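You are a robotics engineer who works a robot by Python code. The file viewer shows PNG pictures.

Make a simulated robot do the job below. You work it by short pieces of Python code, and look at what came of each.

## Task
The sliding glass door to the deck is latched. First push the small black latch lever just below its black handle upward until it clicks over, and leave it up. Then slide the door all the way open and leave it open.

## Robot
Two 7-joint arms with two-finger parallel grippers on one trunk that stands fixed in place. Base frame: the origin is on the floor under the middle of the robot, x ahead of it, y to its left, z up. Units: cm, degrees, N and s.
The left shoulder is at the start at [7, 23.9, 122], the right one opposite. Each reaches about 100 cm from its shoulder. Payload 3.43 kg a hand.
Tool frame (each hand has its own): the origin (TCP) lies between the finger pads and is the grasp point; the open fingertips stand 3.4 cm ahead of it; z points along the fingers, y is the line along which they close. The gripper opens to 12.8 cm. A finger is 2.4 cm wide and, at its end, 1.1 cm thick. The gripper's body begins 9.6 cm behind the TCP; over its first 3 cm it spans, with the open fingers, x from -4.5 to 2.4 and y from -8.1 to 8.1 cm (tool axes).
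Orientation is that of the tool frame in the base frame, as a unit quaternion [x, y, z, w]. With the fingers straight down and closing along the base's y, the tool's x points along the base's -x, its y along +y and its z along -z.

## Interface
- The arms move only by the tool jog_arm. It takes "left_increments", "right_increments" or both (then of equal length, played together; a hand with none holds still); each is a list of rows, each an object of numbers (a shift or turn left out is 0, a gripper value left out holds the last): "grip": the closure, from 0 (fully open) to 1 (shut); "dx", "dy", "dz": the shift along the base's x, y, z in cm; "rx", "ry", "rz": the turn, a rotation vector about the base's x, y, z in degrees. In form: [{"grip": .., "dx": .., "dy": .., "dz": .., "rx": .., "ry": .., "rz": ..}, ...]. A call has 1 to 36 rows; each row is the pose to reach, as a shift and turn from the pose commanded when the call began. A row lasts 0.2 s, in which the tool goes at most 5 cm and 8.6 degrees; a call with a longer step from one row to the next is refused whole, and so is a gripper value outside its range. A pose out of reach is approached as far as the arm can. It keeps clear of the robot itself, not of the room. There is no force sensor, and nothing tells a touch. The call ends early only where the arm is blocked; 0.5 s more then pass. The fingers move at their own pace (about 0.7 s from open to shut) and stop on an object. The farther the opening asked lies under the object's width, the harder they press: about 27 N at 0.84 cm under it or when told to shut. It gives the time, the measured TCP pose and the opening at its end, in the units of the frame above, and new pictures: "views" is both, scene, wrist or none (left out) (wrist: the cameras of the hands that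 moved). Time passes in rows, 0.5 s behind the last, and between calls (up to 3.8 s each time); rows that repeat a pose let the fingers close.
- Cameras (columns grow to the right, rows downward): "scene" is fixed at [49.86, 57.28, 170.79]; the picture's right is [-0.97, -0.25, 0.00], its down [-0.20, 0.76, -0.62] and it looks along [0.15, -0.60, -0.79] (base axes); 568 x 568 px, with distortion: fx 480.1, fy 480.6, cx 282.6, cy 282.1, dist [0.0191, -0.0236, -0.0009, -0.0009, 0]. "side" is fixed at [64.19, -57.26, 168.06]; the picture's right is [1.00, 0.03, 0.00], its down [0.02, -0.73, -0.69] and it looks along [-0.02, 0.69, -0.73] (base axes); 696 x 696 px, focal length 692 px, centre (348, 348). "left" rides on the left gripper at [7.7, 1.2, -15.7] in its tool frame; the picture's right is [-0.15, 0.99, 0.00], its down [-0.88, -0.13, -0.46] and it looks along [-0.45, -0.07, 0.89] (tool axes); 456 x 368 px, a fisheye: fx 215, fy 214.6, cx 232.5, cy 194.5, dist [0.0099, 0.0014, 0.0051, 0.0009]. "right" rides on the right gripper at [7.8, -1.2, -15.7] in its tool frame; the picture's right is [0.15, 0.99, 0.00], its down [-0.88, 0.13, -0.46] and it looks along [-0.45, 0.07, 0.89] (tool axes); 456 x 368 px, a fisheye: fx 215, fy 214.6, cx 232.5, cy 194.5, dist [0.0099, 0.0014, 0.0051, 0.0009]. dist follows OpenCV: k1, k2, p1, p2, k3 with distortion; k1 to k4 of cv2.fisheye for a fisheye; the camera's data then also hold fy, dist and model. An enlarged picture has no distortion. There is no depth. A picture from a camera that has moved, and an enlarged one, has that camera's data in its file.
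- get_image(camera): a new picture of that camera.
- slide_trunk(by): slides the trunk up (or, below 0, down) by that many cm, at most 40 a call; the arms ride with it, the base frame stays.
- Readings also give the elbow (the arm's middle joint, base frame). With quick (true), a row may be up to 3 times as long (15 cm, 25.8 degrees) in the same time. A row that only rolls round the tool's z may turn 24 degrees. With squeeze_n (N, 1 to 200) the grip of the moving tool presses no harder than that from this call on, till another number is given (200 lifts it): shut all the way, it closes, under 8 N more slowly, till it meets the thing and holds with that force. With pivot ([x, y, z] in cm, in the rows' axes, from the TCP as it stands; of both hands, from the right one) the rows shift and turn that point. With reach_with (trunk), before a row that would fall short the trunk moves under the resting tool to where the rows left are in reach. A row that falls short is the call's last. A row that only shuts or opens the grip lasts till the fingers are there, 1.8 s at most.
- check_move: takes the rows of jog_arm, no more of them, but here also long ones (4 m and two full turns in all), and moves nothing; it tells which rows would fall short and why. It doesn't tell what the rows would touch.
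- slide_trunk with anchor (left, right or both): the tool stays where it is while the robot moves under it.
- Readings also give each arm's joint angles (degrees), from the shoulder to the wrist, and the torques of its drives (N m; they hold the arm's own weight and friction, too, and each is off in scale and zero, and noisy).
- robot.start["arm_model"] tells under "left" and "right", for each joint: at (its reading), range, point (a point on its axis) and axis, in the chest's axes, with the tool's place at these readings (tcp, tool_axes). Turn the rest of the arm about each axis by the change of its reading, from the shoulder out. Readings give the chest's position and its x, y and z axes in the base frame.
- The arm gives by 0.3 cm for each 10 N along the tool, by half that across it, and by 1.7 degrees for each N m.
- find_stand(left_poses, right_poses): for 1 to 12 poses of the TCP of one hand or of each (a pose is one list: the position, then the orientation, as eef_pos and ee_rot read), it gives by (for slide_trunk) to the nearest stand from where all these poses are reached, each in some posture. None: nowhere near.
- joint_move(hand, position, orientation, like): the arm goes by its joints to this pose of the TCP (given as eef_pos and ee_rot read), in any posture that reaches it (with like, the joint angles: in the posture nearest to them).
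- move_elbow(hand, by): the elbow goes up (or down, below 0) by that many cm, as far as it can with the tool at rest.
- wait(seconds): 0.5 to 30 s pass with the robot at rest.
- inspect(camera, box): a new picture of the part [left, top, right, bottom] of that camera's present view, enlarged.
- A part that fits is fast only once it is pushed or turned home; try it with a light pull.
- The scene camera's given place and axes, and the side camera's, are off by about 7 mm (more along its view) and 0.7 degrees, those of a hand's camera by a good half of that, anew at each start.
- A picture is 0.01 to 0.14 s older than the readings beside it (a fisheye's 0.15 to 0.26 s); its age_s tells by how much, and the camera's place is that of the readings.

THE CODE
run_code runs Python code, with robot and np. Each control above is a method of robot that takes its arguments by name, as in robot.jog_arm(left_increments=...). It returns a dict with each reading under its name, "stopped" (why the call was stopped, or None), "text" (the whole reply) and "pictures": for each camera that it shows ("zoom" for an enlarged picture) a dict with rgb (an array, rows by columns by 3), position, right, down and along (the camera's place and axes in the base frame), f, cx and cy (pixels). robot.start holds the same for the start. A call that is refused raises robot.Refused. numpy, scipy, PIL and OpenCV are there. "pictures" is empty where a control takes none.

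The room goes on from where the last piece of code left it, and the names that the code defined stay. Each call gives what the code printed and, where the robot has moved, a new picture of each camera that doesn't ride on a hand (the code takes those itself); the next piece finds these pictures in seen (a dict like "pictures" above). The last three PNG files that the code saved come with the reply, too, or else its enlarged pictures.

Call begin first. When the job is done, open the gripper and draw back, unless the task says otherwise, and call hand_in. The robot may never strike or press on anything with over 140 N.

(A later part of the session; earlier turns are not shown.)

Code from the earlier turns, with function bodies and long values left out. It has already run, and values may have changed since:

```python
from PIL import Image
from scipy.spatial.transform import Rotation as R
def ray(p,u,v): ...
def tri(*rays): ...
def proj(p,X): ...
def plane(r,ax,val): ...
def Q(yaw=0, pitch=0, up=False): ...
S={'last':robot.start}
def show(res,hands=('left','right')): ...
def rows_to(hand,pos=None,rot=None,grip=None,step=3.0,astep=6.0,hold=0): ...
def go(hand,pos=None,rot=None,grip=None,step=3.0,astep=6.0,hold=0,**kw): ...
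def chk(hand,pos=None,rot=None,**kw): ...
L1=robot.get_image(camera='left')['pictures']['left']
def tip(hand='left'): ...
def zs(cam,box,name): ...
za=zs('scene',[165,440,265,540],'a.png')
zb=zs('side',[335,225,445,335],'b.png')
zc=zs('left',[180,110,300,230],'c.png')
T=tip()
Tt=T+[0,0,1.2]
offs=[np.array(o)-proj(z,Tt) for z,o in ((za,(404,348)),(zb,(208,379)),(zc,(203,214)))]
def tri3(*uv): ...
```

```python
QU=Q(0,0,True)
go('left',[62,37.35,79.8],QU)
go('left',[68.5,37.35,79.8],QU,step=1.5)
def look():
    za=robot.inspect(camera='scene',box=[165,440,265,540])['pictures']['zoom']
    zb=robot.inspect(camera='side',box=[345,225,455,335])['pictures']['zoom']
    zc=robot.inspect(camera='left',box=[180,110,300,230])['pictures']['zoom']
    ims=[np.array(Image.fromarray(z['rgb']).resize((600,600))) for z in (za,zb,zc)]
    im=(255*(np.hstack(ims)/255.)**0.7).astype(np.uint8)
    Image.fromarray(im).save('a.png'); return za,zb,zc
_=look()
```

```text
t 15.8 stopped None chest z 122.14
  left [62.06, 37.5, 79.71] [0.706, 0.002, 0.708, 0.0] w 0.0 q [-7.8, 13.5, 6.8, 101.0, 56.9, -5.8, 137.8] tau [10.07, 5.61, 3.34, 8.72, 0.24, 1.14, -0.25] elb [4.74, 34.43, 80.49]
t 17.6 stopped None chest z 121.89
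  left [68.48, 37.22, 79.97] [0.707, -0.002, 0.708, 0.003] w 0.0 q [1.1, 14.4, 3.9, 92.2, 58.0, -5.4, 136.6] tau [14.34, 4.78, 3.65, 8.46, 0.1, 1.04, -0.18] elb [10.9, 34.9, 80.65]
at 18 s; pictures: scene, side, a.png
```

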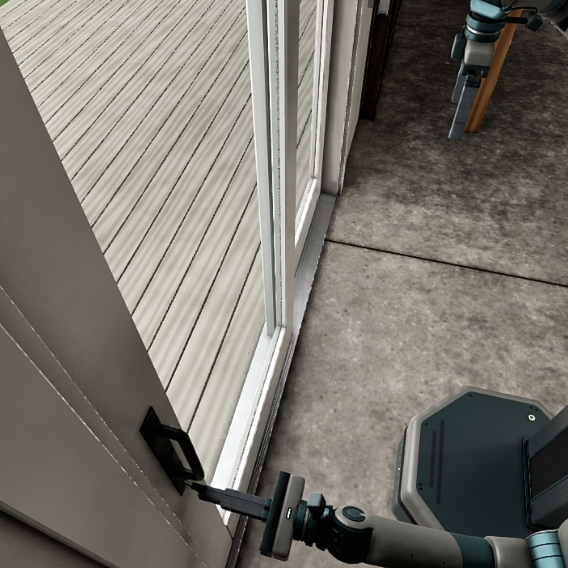

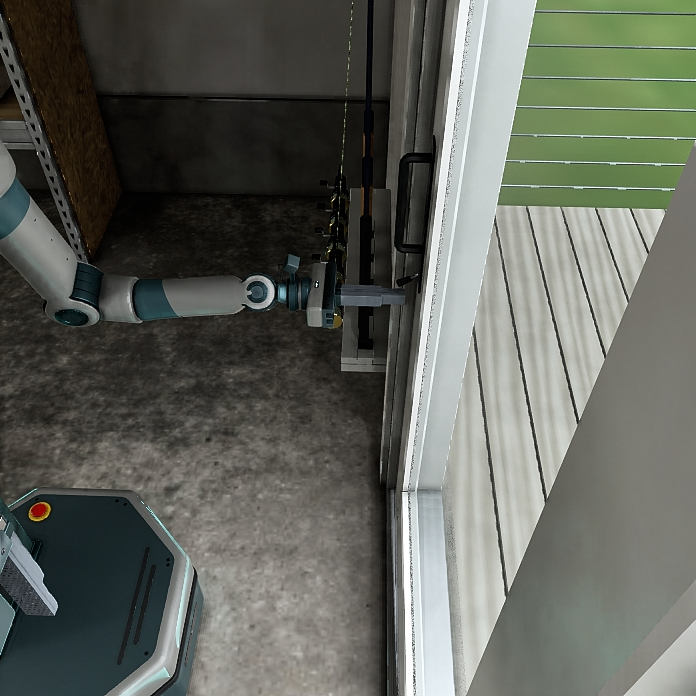

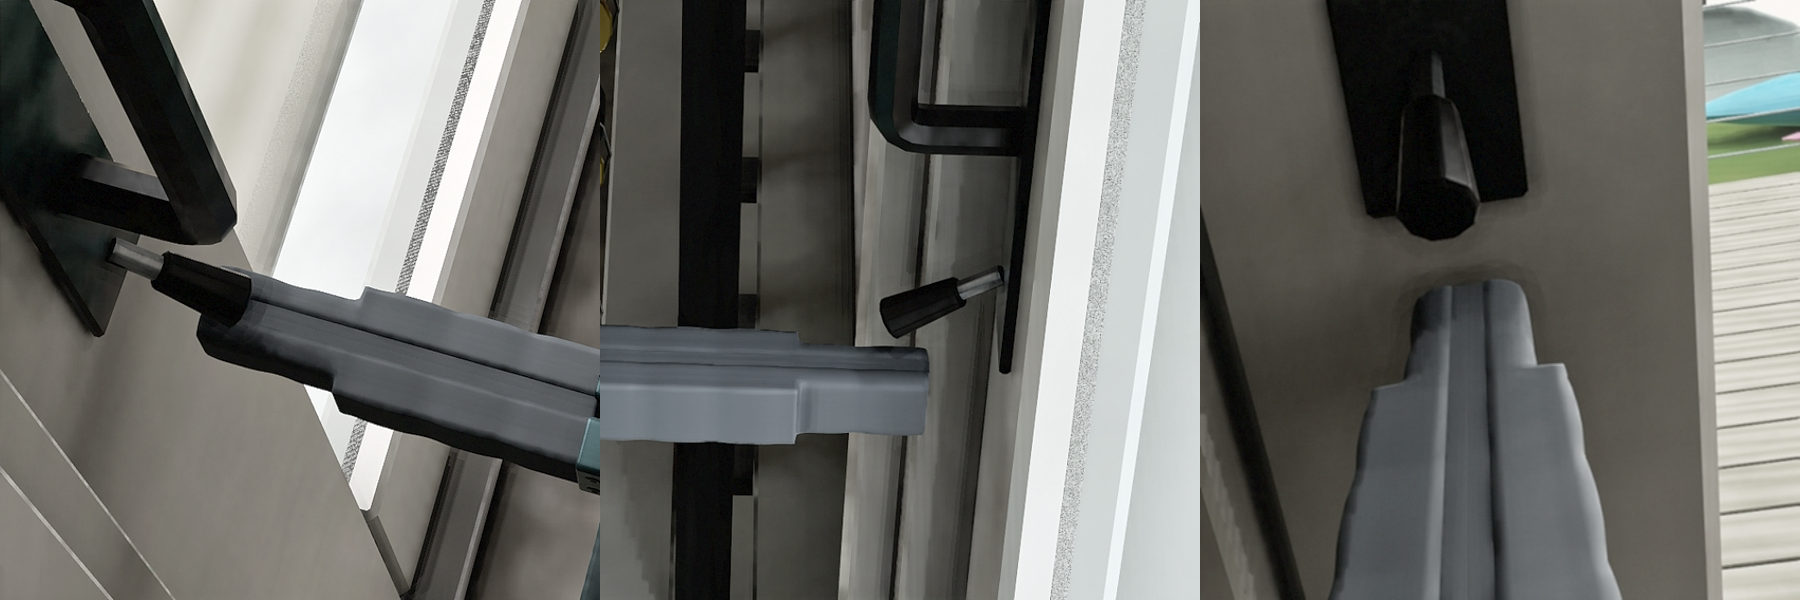

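```python
go('left',[68.5,37.55,80.4],QU,step=1)
go('left',[68.5,37.55,83.3],QU,step=0.4)
_=look()
```

```text
t 18.1 stopped None chest z 121.89
  left [68.48, 37.57, 80.4] [0.707, 0.001, 0.707, -0.001] w 0.0 q [1.2, 13.1, 5.7, 92.9, 57.0, -7.1, 136.3] tau [14.74, 4.67, 2.92, 9.18, 0.14, 1.08, -0.1] elb [11.46, 33.73, 80.45]
t 20.1 stopped None chest z 121.89
  left [68.59, 37.47, 83.11] [0.707, 0.0, 0.707, 0.0] w 0.0 q [2.1, 8.4, 11.8, 97.6, 51.9, -15.5, 137.2] tau [15.33, 3.93, 2.34, 9.45, 0.33, 1.1, -0.19] elb [11.53, 30.88, 79.91]
at 20 s; pictures: scene, side, a.png
```

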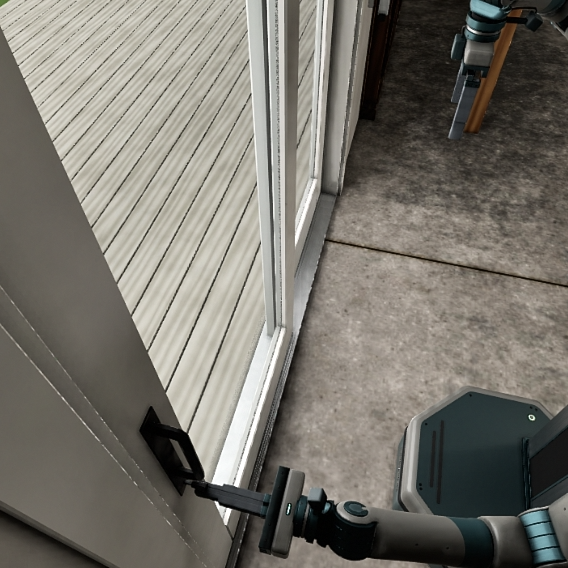

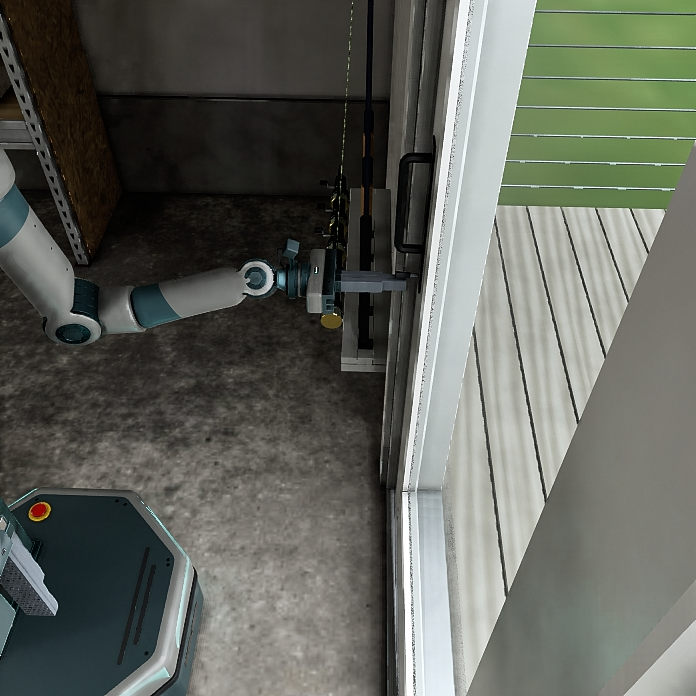

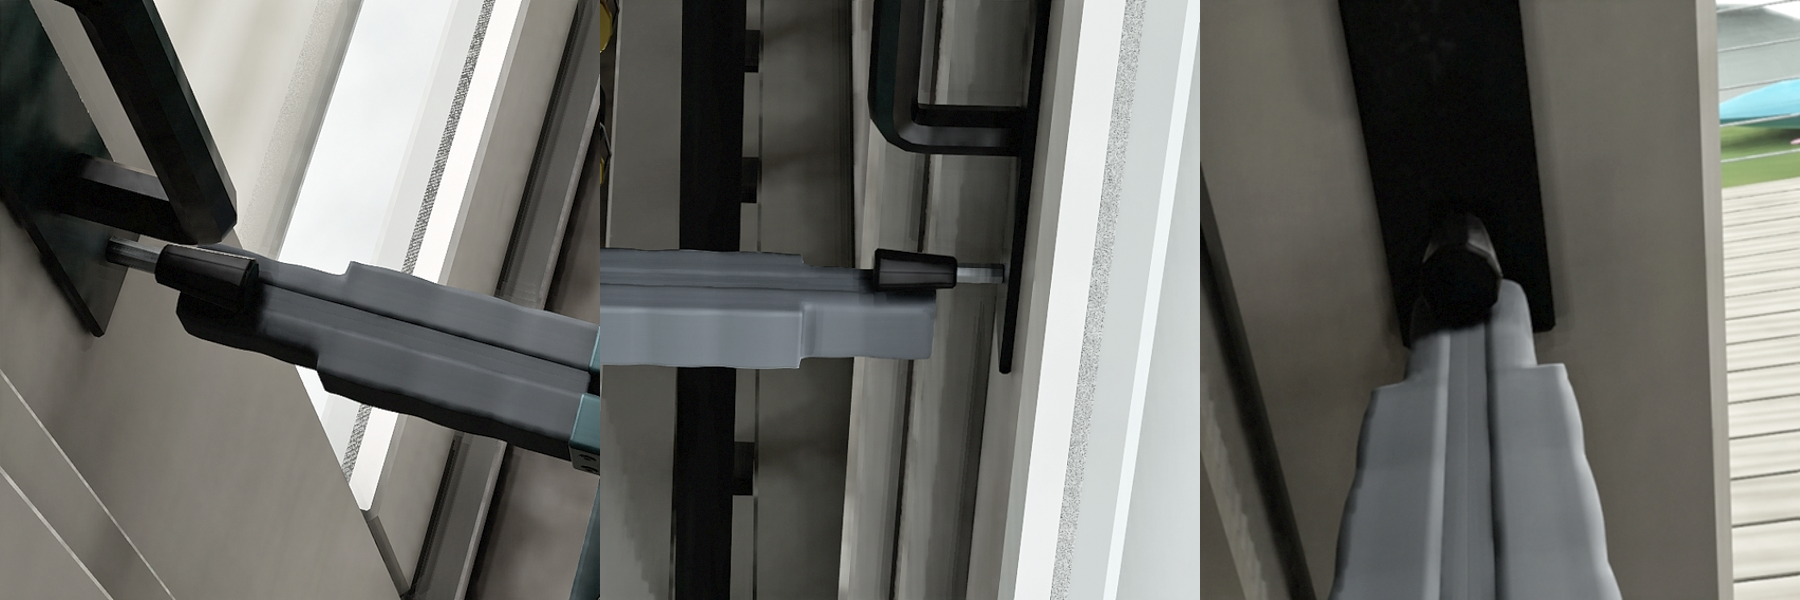

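```python
go('left',[68.5,37.55,84.2],QU,step=0.3)
_=look()
```

```text
t 21.5 stopped None chest z 121.89
  left [68.35, 37.61, 84.25] [0.708, 0.0, 0.706, 0.0] w 0.0 q [2.4, 7.2, 13.7, 99.5, 50.1, -18.3, 137.9] tau [14.54, 3.93, 2.29, 9.14, 0.37, 1.32, -0.18] elb [11.93, 30.36, 79.93]
at 22 s; pictures: scene, side, a.png
```

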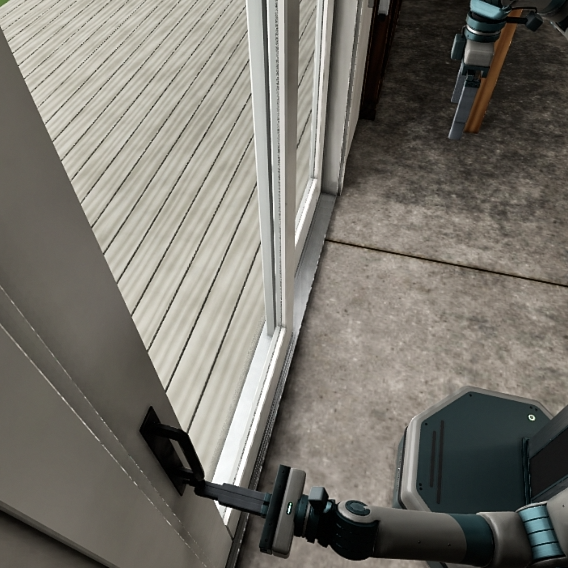

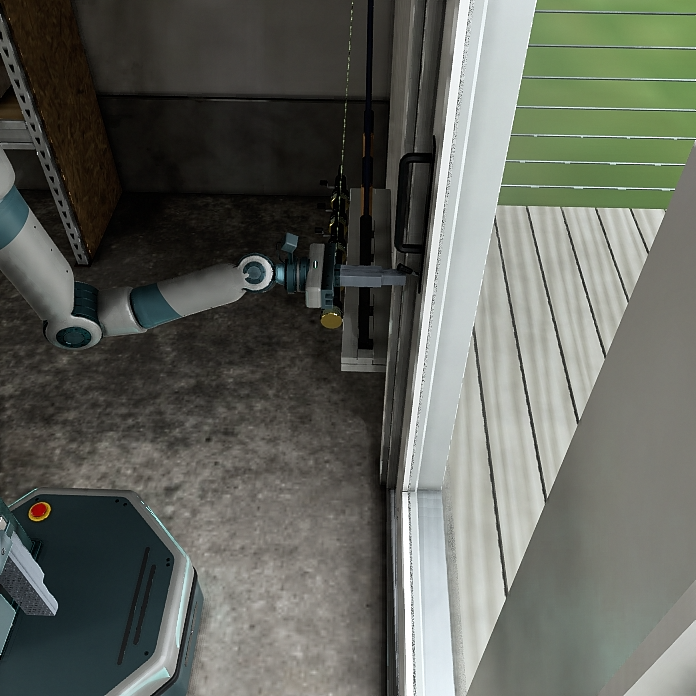

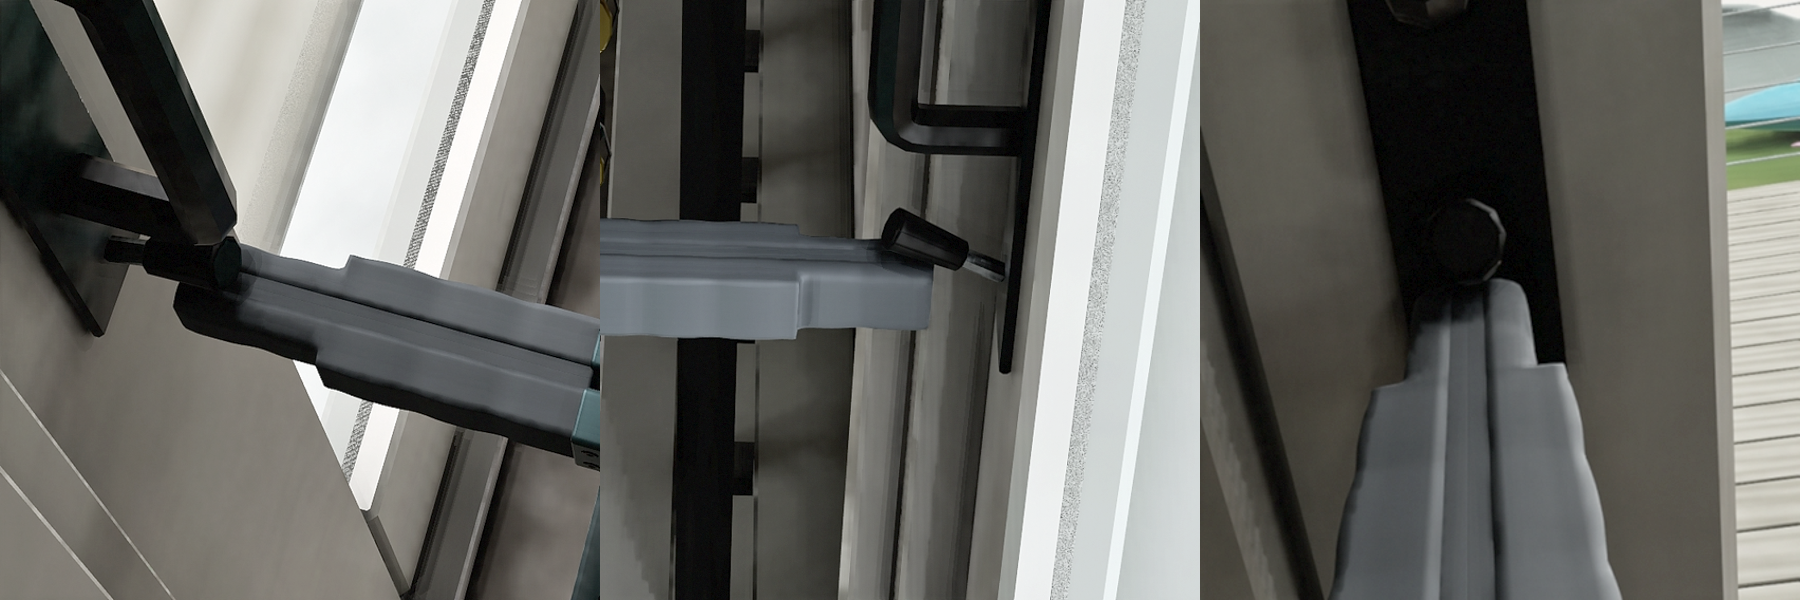

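```python
go('left',[68.4,37.55,84.8],QU,step=0.2)
_=look()
```

```text
t 22.4 stopped None chest z 121.99
  left [68.39, 37.61, 84.55] [0.71, 0.0, 0.704, -0.001] w 0.0 q [2.7, 6.6, 14.4, 100.1, 49.2, -19.7, 138.3] tau [19.16, 4.75, 2.14, 12.5, 0.73, 2.72, -0.16] elb [12.31, 29.3, 79.84]
at 22 s; pictures: scene, side, a.png
```

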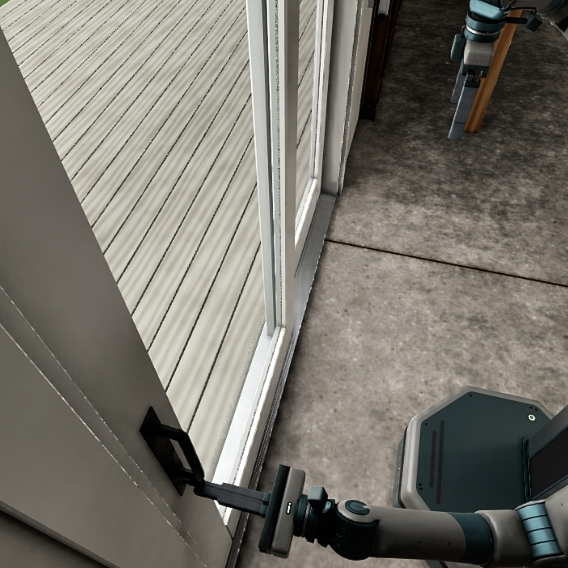

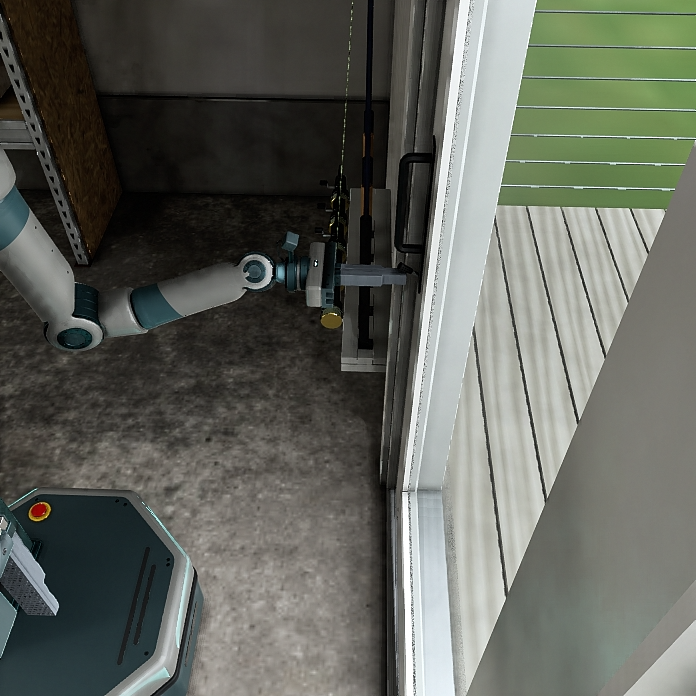

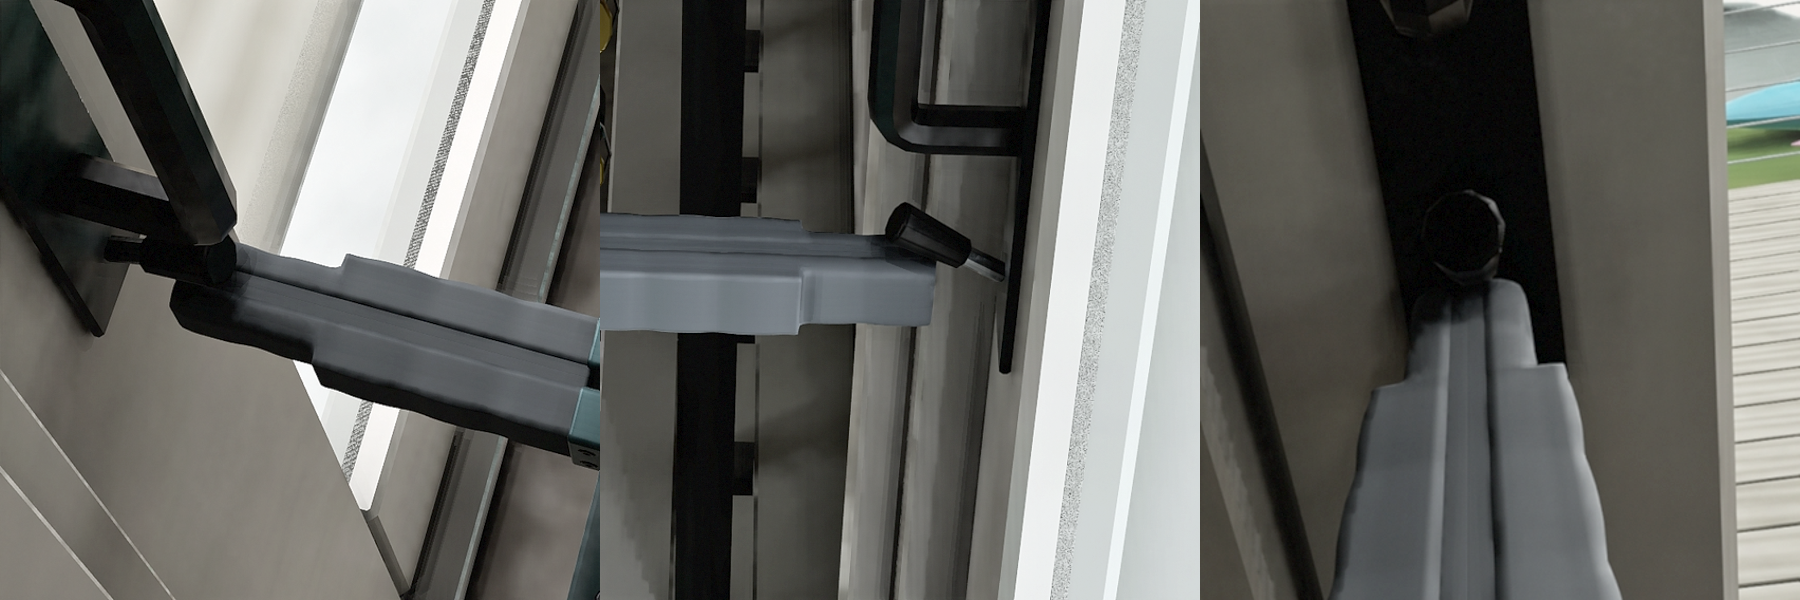

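```python
go('left',[68.2,37.55,83.3],QU,step=0.6)
go('left',[60,37.5,83.3],QU,step=2)
_=look()
```

```text
t 23.4 stopped None chest z 122.0
  left [68.2, 37.6, 83.7] [0.705, -0.001, 0.709, -0.001] w 0.0 q [1.9, 8.1, 12.4, 98.5, 51.9, -15.9, 136.9] tau [13.73, 4.91, 1.83, 8.94, 0.48, 1.27, -0.28] elb [11.85, 30.6, 79.83]
t 24.8 stopped None chest z 121.95
  left [60.17, 37.37, 83.21] [0.707, 0.0, 0.707, 0.003] w 0.0 q [-9.4, 9.3, 12.9, 108.6, 52.7, -14.6, 139.9] tau [8.38, 4.68, 2.99, 9.43, 0.42, 1.19, -0.2] elb [3.04, 31.54, 79.88]
at 25 s; pictures: scene, side, a.png
```

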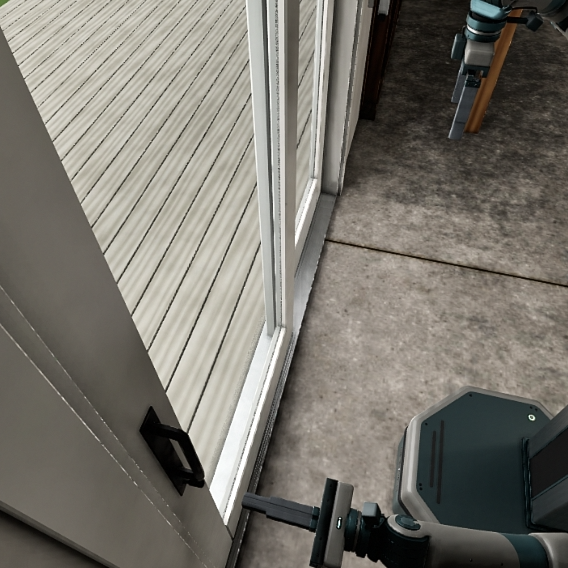

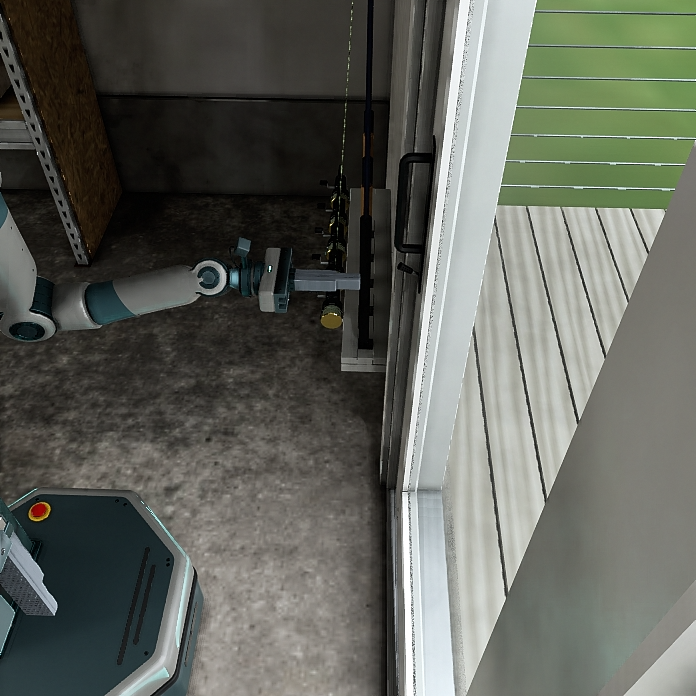

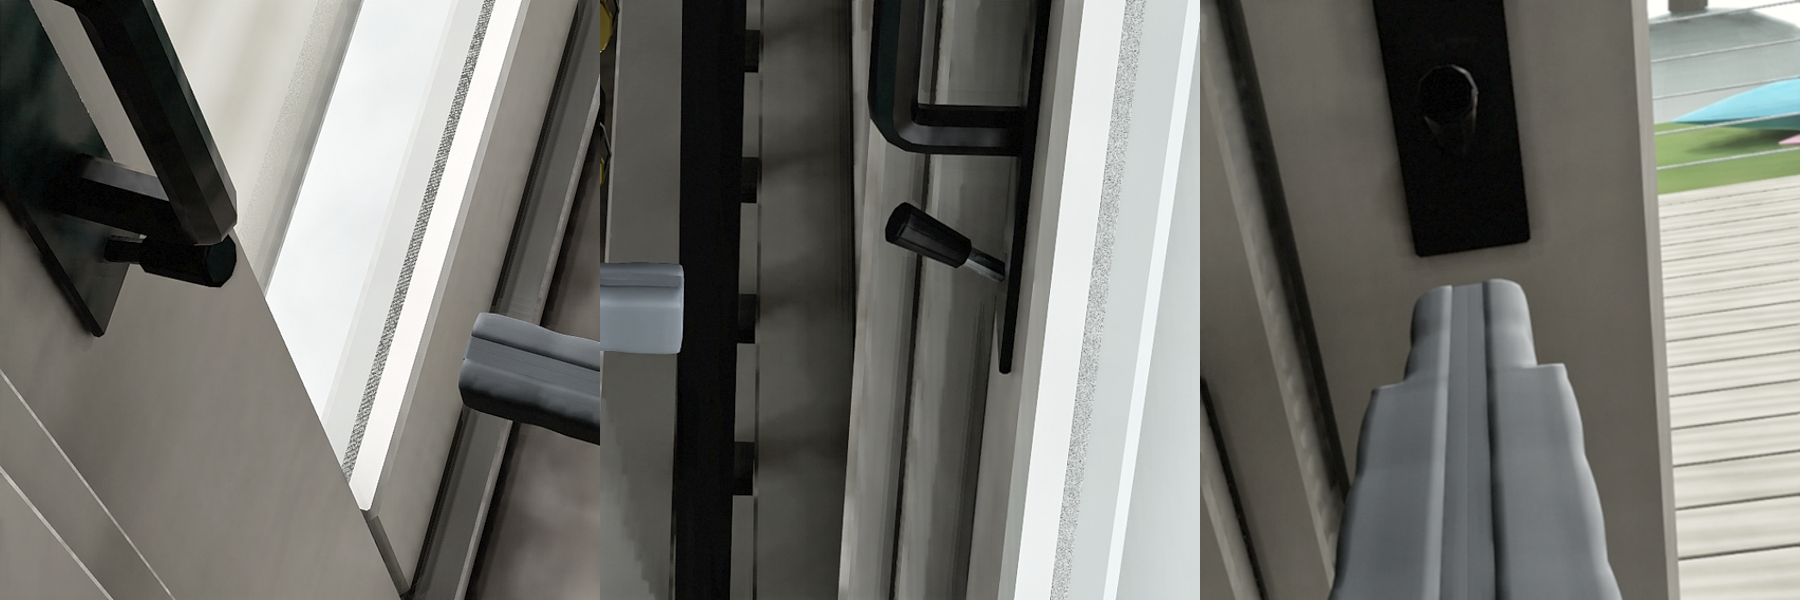

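```python
go('left',[61,37.45,100],QU,grip=0.53)
print(robot.check_move(left_increments=[{'dx':8.5},{'dx':8.5,'dy':-20},{'dx':8.5,'dy':-35},{'dx':8.5,'dy':-45}])['text'])
go('left',[65,37.45,100],QU,step=2)
def look2(bs,bd,hand='left',bh=[140,60,340,260]):
    za=robot.inspect(camera='scene',box=bs)['pictures']['zoom']
    zb=robot.inspect(camera='side',box=bd)['pictures']['zoom']
    zc=robot.inspect(camera=hand,box=bh)['pictures']['zoom']
    ims=[np.array(Image.fromarray(z['rgb']).resize((600,600))) for z in (za,zb,zc)]
    im=(255*(np.hstack(ims)/255.)**0.7).astype(np.uint8)
    Image.fromarray(im).save('a.png'); return za,zb,zc
_=look2([130,400,270,540],[320,140,480,300])
```

```text
t 26.5 stopped None chest z 122.02
  left [60.96, 37.49, 99.93] [0.707, 0.002, 0.707, 0.0] w 6.04 q [5.0, -1.8, 27.2, 129.2, 35.7, -50.6, 151.5] tau [13.6, 2.42, 0.66, 7.74, 0.6, 1.31, -0.17] elb [13.58, 23.99, 79.64]
left hand would fall short: row 2, 3, 4 (row 2: the arm would meet the robot's body; short by 3.0 cm and 0.0 degrees; another posture of the arm reaches the last pose; with reach_with the robot looks for a place from which the rows are in reach)
t 27.5 stopped None chest z 122.03
  left [64.99, 37.55, 100.04] [0.705, -0.003, 0.709, -0.003] w 6.04 q [9.7, -1.6, 25.7, 123.3, 34.1, -48.9, 149.6] tau [15.93, 2.71, 0.29, 7.66, 0.43, 1.29, -0.15] elb [17.17, 24.05, 80.21]
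at 27 s; pictures: scene, side, a.png
```

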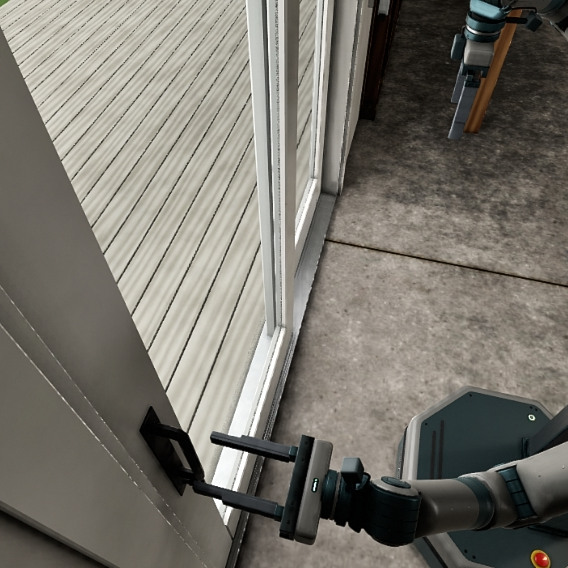

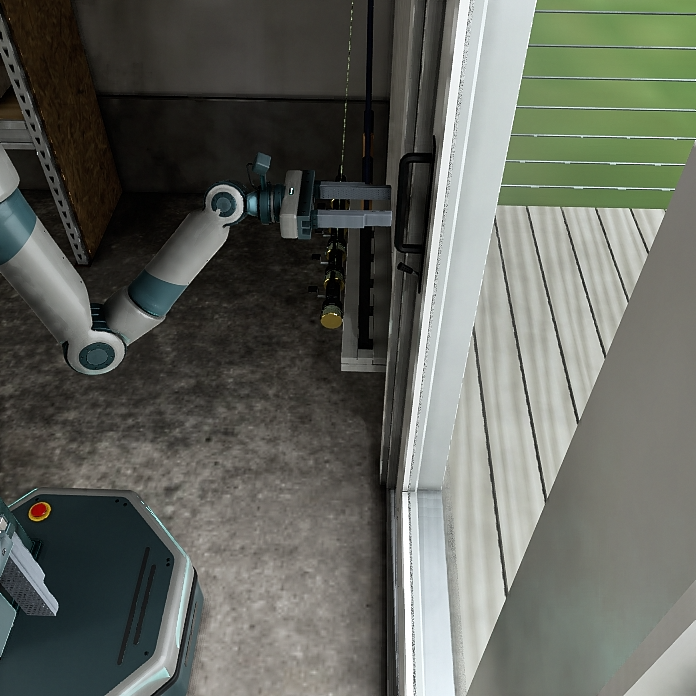

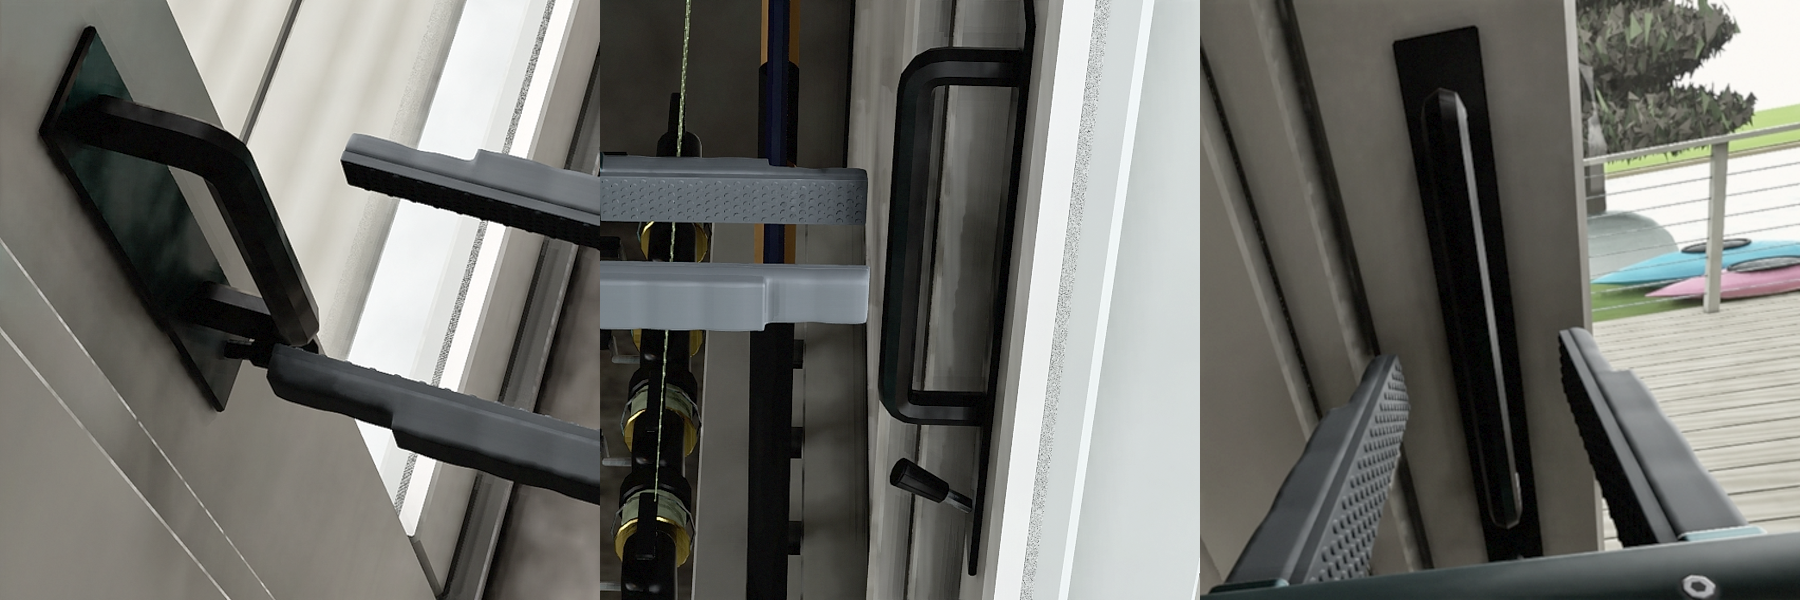

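```python
go('left',[62,37.45,100],QU,step=2)
show(robot.move_elbow(hand='left',by=14),('left',))
p=np.array(S['last']['left_eef_pos']);dx=69.5-p[0]
print(robot.check_move(left_increments=[{'dx':dx},{'dx':dx,'dy':-10},{'dx':dx,'dy':-20},{'dx':dx,'dy':-30},{'dx':dx,'dy':-40},{'dx':dx,'dy':-50}])['text'])
```

```text
t 28.3 stopped None chest z 122.03
  left [62.06, 37.4, 100.02] [0.708, 0.001, 0.707, 0.0] w 6.04 q [6.7, -2.4, 27.1, 127.8, 35.0, -50.9, 150.6] tau [13.61, 1.83, 0.53, 7.53, 0.6, 1.28, -0.16] elb [14.97, 23.63, 79.74]
t 29.3 stopped None chest z 121.99
  left [62.0, 37.43, 99.95] [0.708, 0.001, 0.707, 0.0] w 6.04 q [10.2, -8.2, 32.8, 127.7, 38.1, -56.0, 142.1] tau [15.09, 0.9, -0.31, 7.59, 0.61, 1.16, -0.2] elb [17.42, 19.68, 80.4]
left hand would fall short: row 3, 4, 5, 6 (row 3: the arm would meet the robot's body; short by 2.0 cm and 0.0 degrees; another posture of the arm reaches the last pose; with reach_with the robot looks for a place from which the rows are in reach)
at 29 s; pictures: scene, side
```

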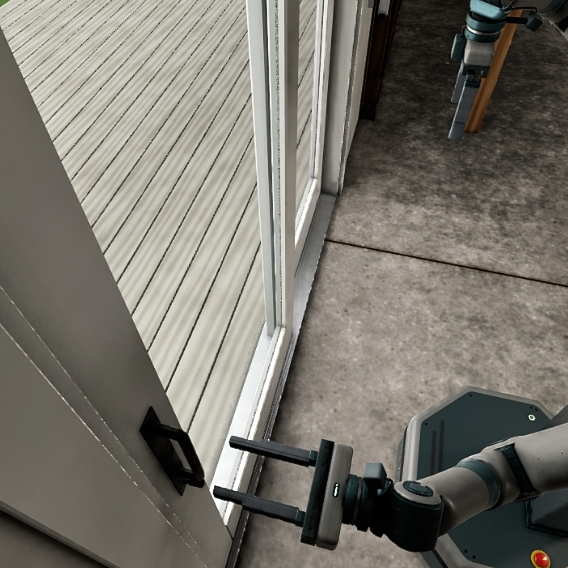

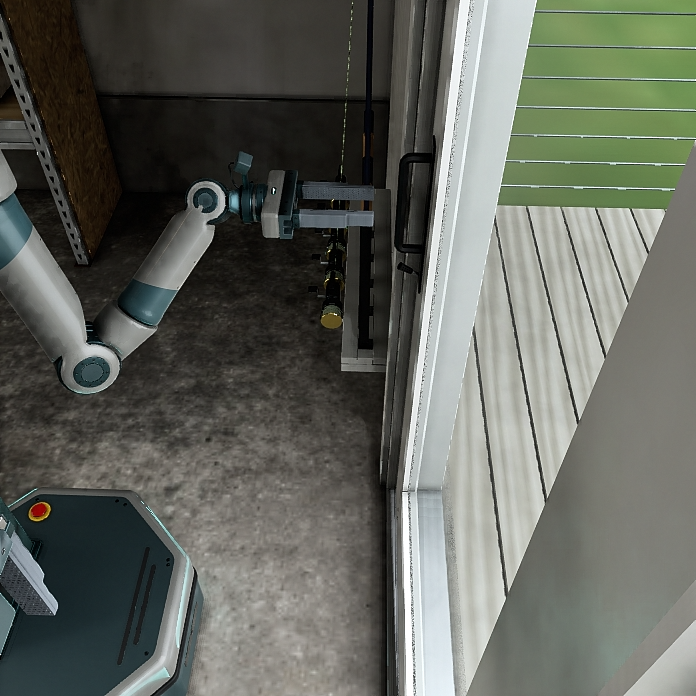

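```python
from scipy.optimize import least_squares
AM=robot.start['arm_model']
def fk(hand,q,st=None):
    st=st or S['last'];m=AM[hand]
    Rm=np.eye(3);t=np.zeros(3);pts=[]
    for i in range(7):
        a=np.array(m['axis'][i]);a=a/np.linalg.norm(a);p=np.array(m['point'][i])
        pts.append(Rm@p+t)
        Ri=R.from_rotvec(a*np.radians(q[i]-m['at'][i])).as_matrix()
        t=Rm@(p-Ri@p)+t;Rm=Rm@Ri
    C=np.array(st['chest axes']).T;c=np.array(st['chest position'])
    return C@(Rm@np.array(m['tcp'])+t)+c, R.from_matrix(C@Rm@np.array(m['tool_axes']).T), [C@p+c for p in pts]
def ik(hand,pos,rot,q0,q2=None):
    rg=np.array(AM[hand]['range'])
    def f(q):
        p,r_,_=fk(hand,q)
        e=np.r_[p-pos,(r_*rot.inv()).as_rotvec(degrees=True)*0.5]
        return np.r_[e,(q[1]-q2)*0.1] if q2 is not None else e
    s=least_squares(f,np.clip(q0,rg[:,0]+1,rg[:,1]-1),bounds=(rg[:,0],rg[:,1]))
    return s.x,s.cost
q=np.array(S['last']['left_joint angles']);print(fk('left',q)[0],fk('left',q)[2][3])
for q2 in (0,10,20,30,40,50):
    q,c=ik('left',np.array([62,37.45,100]),QU,q,q2);print(q.round(),round(c,3),fk('left',q)[2][3].round())
    qq=q.copy()
    for y in (37,20,0):
        qq,c=ik('left',np.array([69.5,y,100]),QU,qq,q2-(37-y)*0.5);print('      ',y,qq.round(),round(c,3),fk('left',qq)[2][3].round())
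```

```text
[ 61.57975298  37.29203748 100.34863474] [17.07817219 19.39540392 80.61111205]
[  6.  -0.  25. 127.  34. -49. 153.] 0.0 [14. 25. 80.]
       37 [ 14.   0.  22. 116.  31. -46. 152.] 0.0 [20. 25. 81.]
       20 [ 11.  -9.   1. 119.  -1. -40. 172.] 0.0 [18. 17. 81.]
       0 [  9. -23. -11. 111. -17. -32. 172.] 6.227 [16.  6. 84.]
[  2.  10.  17. 127.  27. -42. 169.] 0.0 [11. 32. 80.]
       37 [ 11.  10.  13. 116.  24. -40. 169.] 0.0 [18. 32. 81.]
       20 [ 11.  -8.   1. 119.  -0. -40. 172.] 0.479 [18. 18. 81.]
       0 [  9. -23. -11. 111. -17. -32. 172.] 7.177 [16.  6. 84.]
[  1.  12.  16. 127.  26. -41. 172.] 0.319 [11. 34. 81.]
       37 [ 11.  12.  11. 116.  23. -38. 172.] 0.308 [18. 34. 82.]
       20 [ 11.  -7.   1. 119.   1. -40. 172.] 1.89 [18. 18. 81.]
       0 [  9. -23. -11. 111. -17. -32. 172.] 9.127 [16.  6. 84.]
[  1.  13.  16. 126.  26. -40. 172.] 1.545 [11. 34. 81.]
       37 [ 10.  13.  11. 115.  23. -38. 172.] 1.519 [18. 34. 82.]
       20 [ 11.  -7.   1. 119.   1. -40. 172.] 4.231 [18. 19. 81.]
       0 [  9. -23. -11. 111. -17. -32. 172.] 12.077 [16.  6. 84.]
[  1.  14.  15. 126.  27. -40. 172.] 3.689 [11. 35. 81.]
       37 [ 10.  14.  11. 115.  24. -37. 172.] 3.649 [17. 35. 82.]
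       20 [ 11.  -6.   1. 119.   2. -40. 172.] 7.504 [18. 19. 81.]
       0 [  9. -23. -11. 111. -17. -32. 172.] 16.027 [16.  6. 84.]
[  1.  15.  15. 126.  28. -39. 172.] 6.75 [11. 36. 81.]
       37 [ 10.  15.  11. 115.  25. -37. 172.] 6.694 [17. 35. 82.]
       20 [ 11.  -5.   1. 119.   3. -40. 172.] 11.707 [18. 20. 81.]
       0 [  9. -23. -11. 111. -17. -32. 172.] 20.977 [16.  6. 84.]
at 29 s; pictures: none, as the robot has not moved
```

```python
rows=[{'rx':15.0*i,'dx':-min(2,0.5*i)} for i in range(1,13)]
print(robot.check_move(left_increments=rows)['text'])
show(robot.jog_arm(left_increments=rows),('left',))
QD=Q(0,0,False)
p=np.array(S['last']['left_eef_pos']);dx=69.5-p[0]
print(robot.check_move(left_increments=[{'dx':dx},{'dx':dx,'dy':-10},{'dx':dx,'dy':-20},{'dx':dx,'dy':-30},{'dx':dx,'dy':-40},{'dx':dx,'dy':-50}])['text'])
```

```text
every row is in reach
Traceback (most recent call last):
  File "code18", line 4, in <module>
    show(robot.jog_arm(left_increments=rows),('left',))
         ~~~~~~~~~~~~~^^^^^^^^^^^^^^^^^^^^^^
Refused: row 1 steps farther than a row can; nothing moved
at 29 s; pictures: scene, side
```

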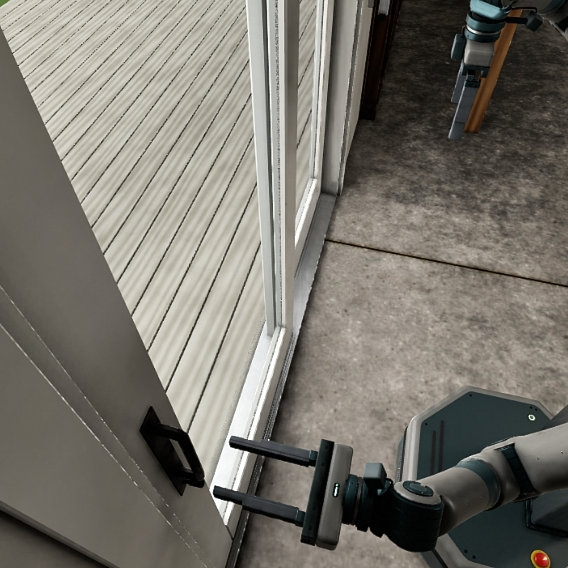

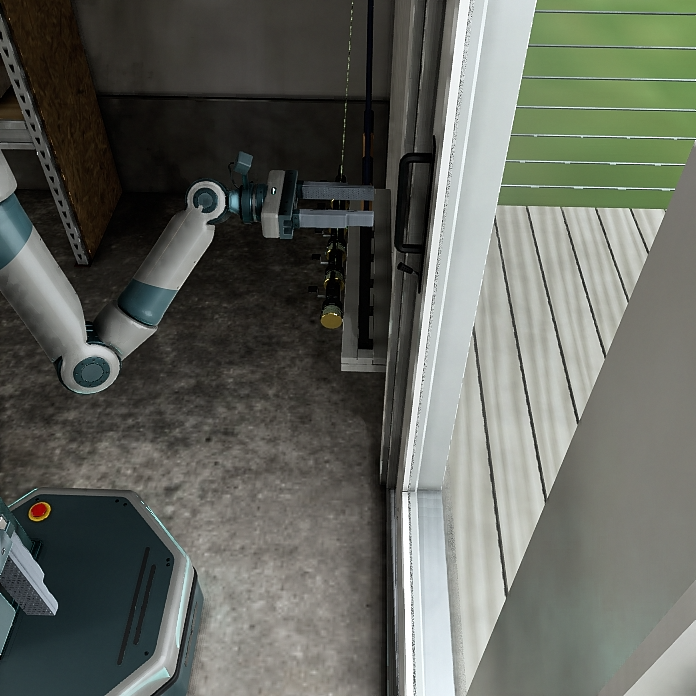

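```python
rows=[{'rx':7.5*i,'dx':-min(2,0.5*i)} for i in range(1,25)]
show(robot.jog_arm(left_increments=rows),('left',))
QD=Q(0,0,False)
p=np.array(S['last']['left_eef_pos']);dx=69.5-p[0]
print(robot.check_move(left_increments=[{'dx':dx},{'dx':dx,'dy':-10},{'dx':dx,'dy':-20},{'dx':dx,'dy':-30},{'dx':dx,'dy':-40},{'dx':dx,'dy':-50}])['text'])
```

```text
t 34.7 stopped None chest z 121.96
  left [59.96, 37.33, 100.0] [-0.002, 0.707, 0.002, 0.708] w 6.04 q [-4.9, 40.8, -4.6, 130.5, -13.1, -37.4, 51.0] tau [10.73, 9.61, 5.5, 6.95, -0.4, 0.99, -0.29] elb [7.48, 51.61, 89.03]
every row is in reach
at 35 s; pictures: scene, side
```

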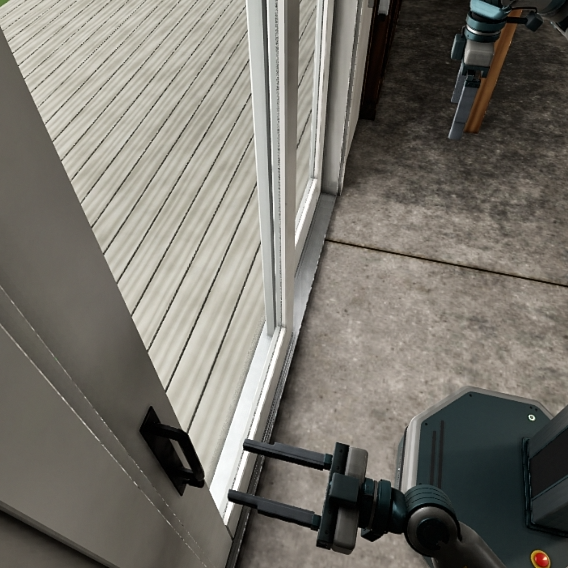

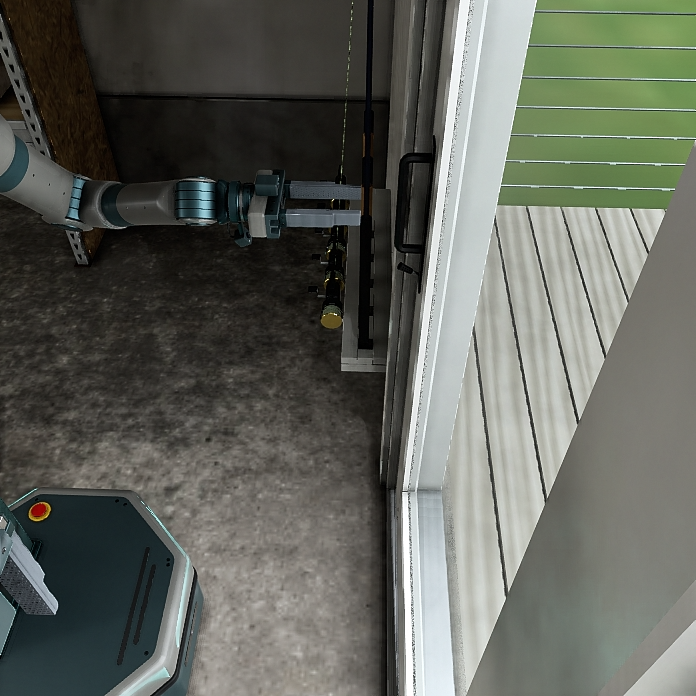

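```python
go('left',[65,37.45,100],QD,step=2)
go('left',[69.5,37.45,100],QD,step=1.2)
_=look2([130,400,270,540],[320,140,480,300])
```

```text
t 35.8 stopped None chest z 121.9
  left [64.93, 37.35, 100.01] [-0.001, 0.706, -0.001, 0.709] w 6.04 q [3.4, 39.9, -8.6, 123.5, -11.3, -36.5, 49.5] tau [14.06, 10.25, 5.7, 6.43, -0.32, 0.96, -0.23] elb [12.61, 51.17, 89.07]
t 37.1 stopped None chest z 121.9
  left [69.54, 37.62, 99.85] [0.002, 0.709, -0.003, 0.706] w 6.04 q [10.5, 39.3, -12.1, 116.5, -8.9, -34.8, 48.0] tau [17.37, 9.71, 6.64, 7.07, -0.23, 1.0, -0.25] elb [16.53, 50.54, 89.76]
at 37 s; pictures: scene, side, a.png
```

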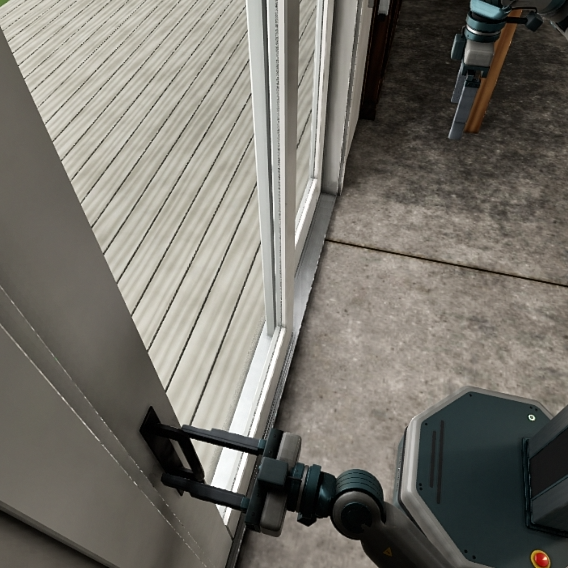

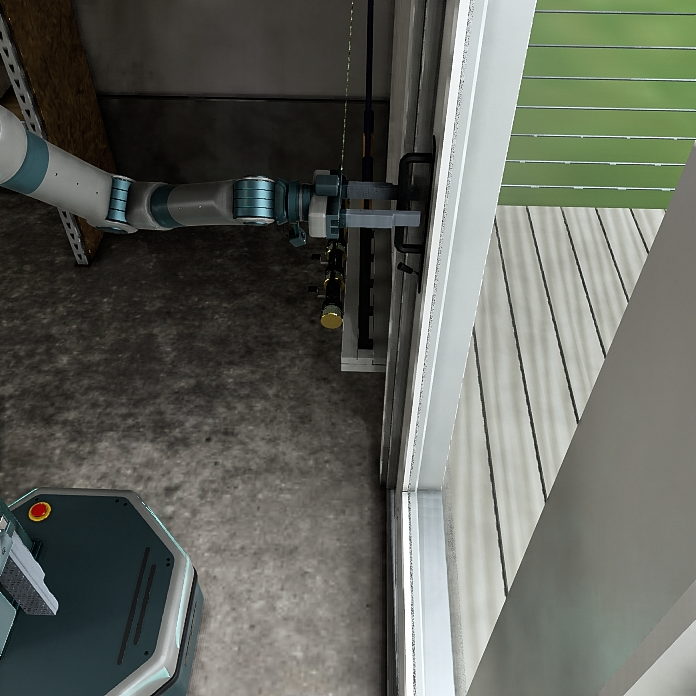

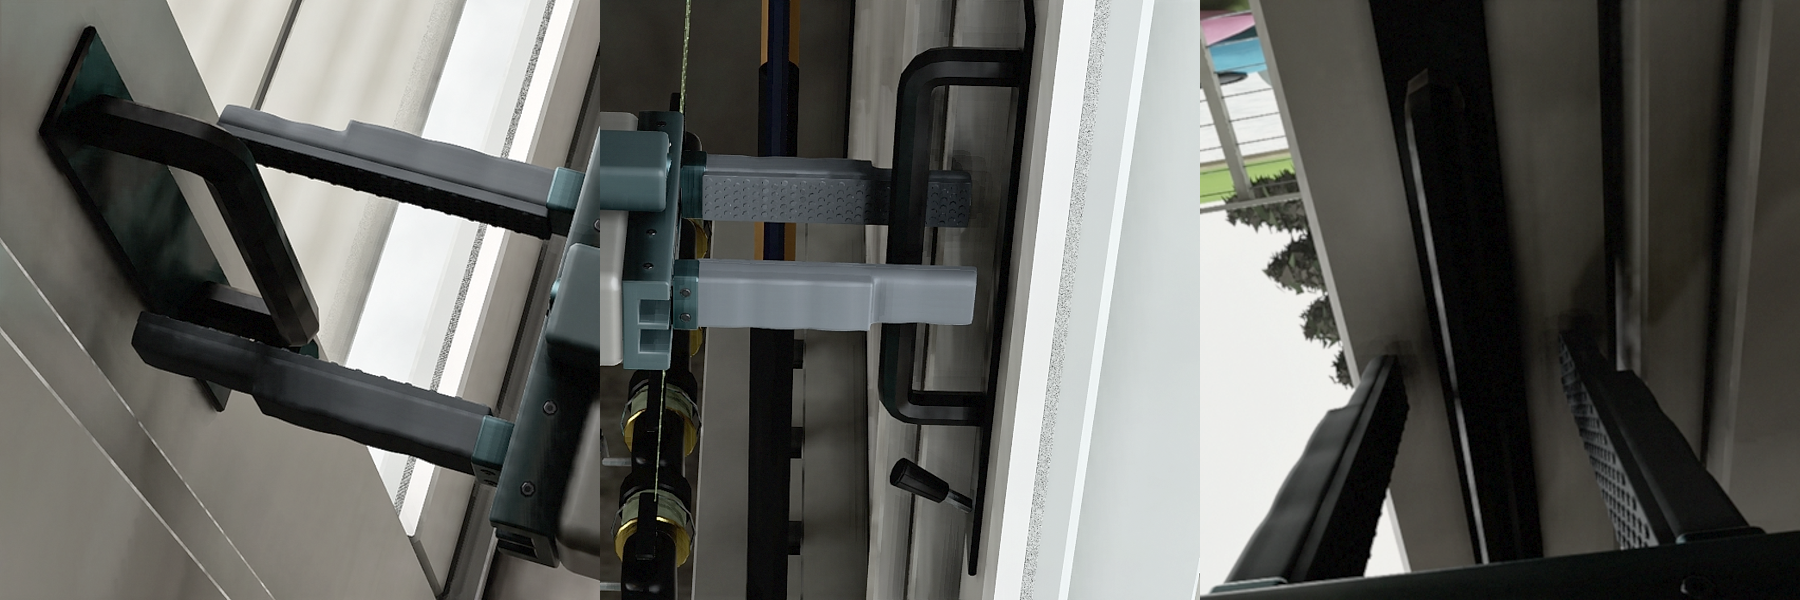

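```python
def force(hand,res,base):
    q=np.array(res[hand+'_joint angles']);p0,r0,_=fk(hand,q,res)
    J=np.zeros((3,7))
    for i in range(7):
        d=np.zeros(7);d[i]=0.1
        J[:,i]=(fk(hand,q+d,res)[0]-p0)/100/np.radians(0.1)
    dt=np.array(res[hand+'_joint torques'])-np.array(base[hand+'_joint torques'])
    return np.linalg.lstsq(J.T,dt,rcond=None)[0].round(1)
base=S['last']
res=robot.jog_arm(left_increments=[{'grip':1}]);show(res,('left',));print(force('left',res,base))
res=robot.jog_arm(left_increments=[{'dy':-0.3*i} for i in range(1,6)]);show(res,('left',));print(force('left',res,base))
if res['stopped'] is None and np.linalg.norm(force('left',res,base))<60:
    res=robot.jog_arm(left_increments=[{'dy':-0.3*i} for i in range(1,6)]);show(res,('left',));print(force('left',res,base))
_=look2([130,400,270,540],[320,140,480,300])
```

```text
t 37.9 stopped None chest z 121.89
  left [69.58, 37.61, 100.03] [0.002, 0.708, -0.002, 0.706] w 1.6 q [10.6, 39.3, -12.2, 116.5, -8.9, -34.9, 47.9] tau [16.09, 9.96, 6.41, 5.18, -0.33, 0.16, -0.25] elb [16.45, 50.56, 89.64]
[ 1.4  1.8 -2.6]
t 39.5 stopped None chest z 121.96
  left [69.6, 36.78, 100.14] [-0.001, 0.709, 0.002, 0.705] w 1.6 q [11.3, 38.3, -13.2, 117.1, -10.3, -36.8, 48.0] tau [15.0, 5.13, -0.6, 10.42, 1.62, 4.27, -0.24] elb [17.08, 50.11, 89.19]
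[ -1.9 -13.9  -2.8]
t 41.2 stopped None chest z 121.96
  left [69.66, 35.49, 100.17] [-0.002, 0.709, 0.002, 0.705] w 1.6 q [11.8, 36.7, -14.0, 117.8, -11.3, -38.3, 47.3] tau [14.4, 3.24, -0.85, 9.49, 1.43, 4.78, -0.21] elb [17.37, 48.99, 88.74]
[  0.9 -15.4  -4.1]
at 41 s; pictures: scene, side, a.png
```

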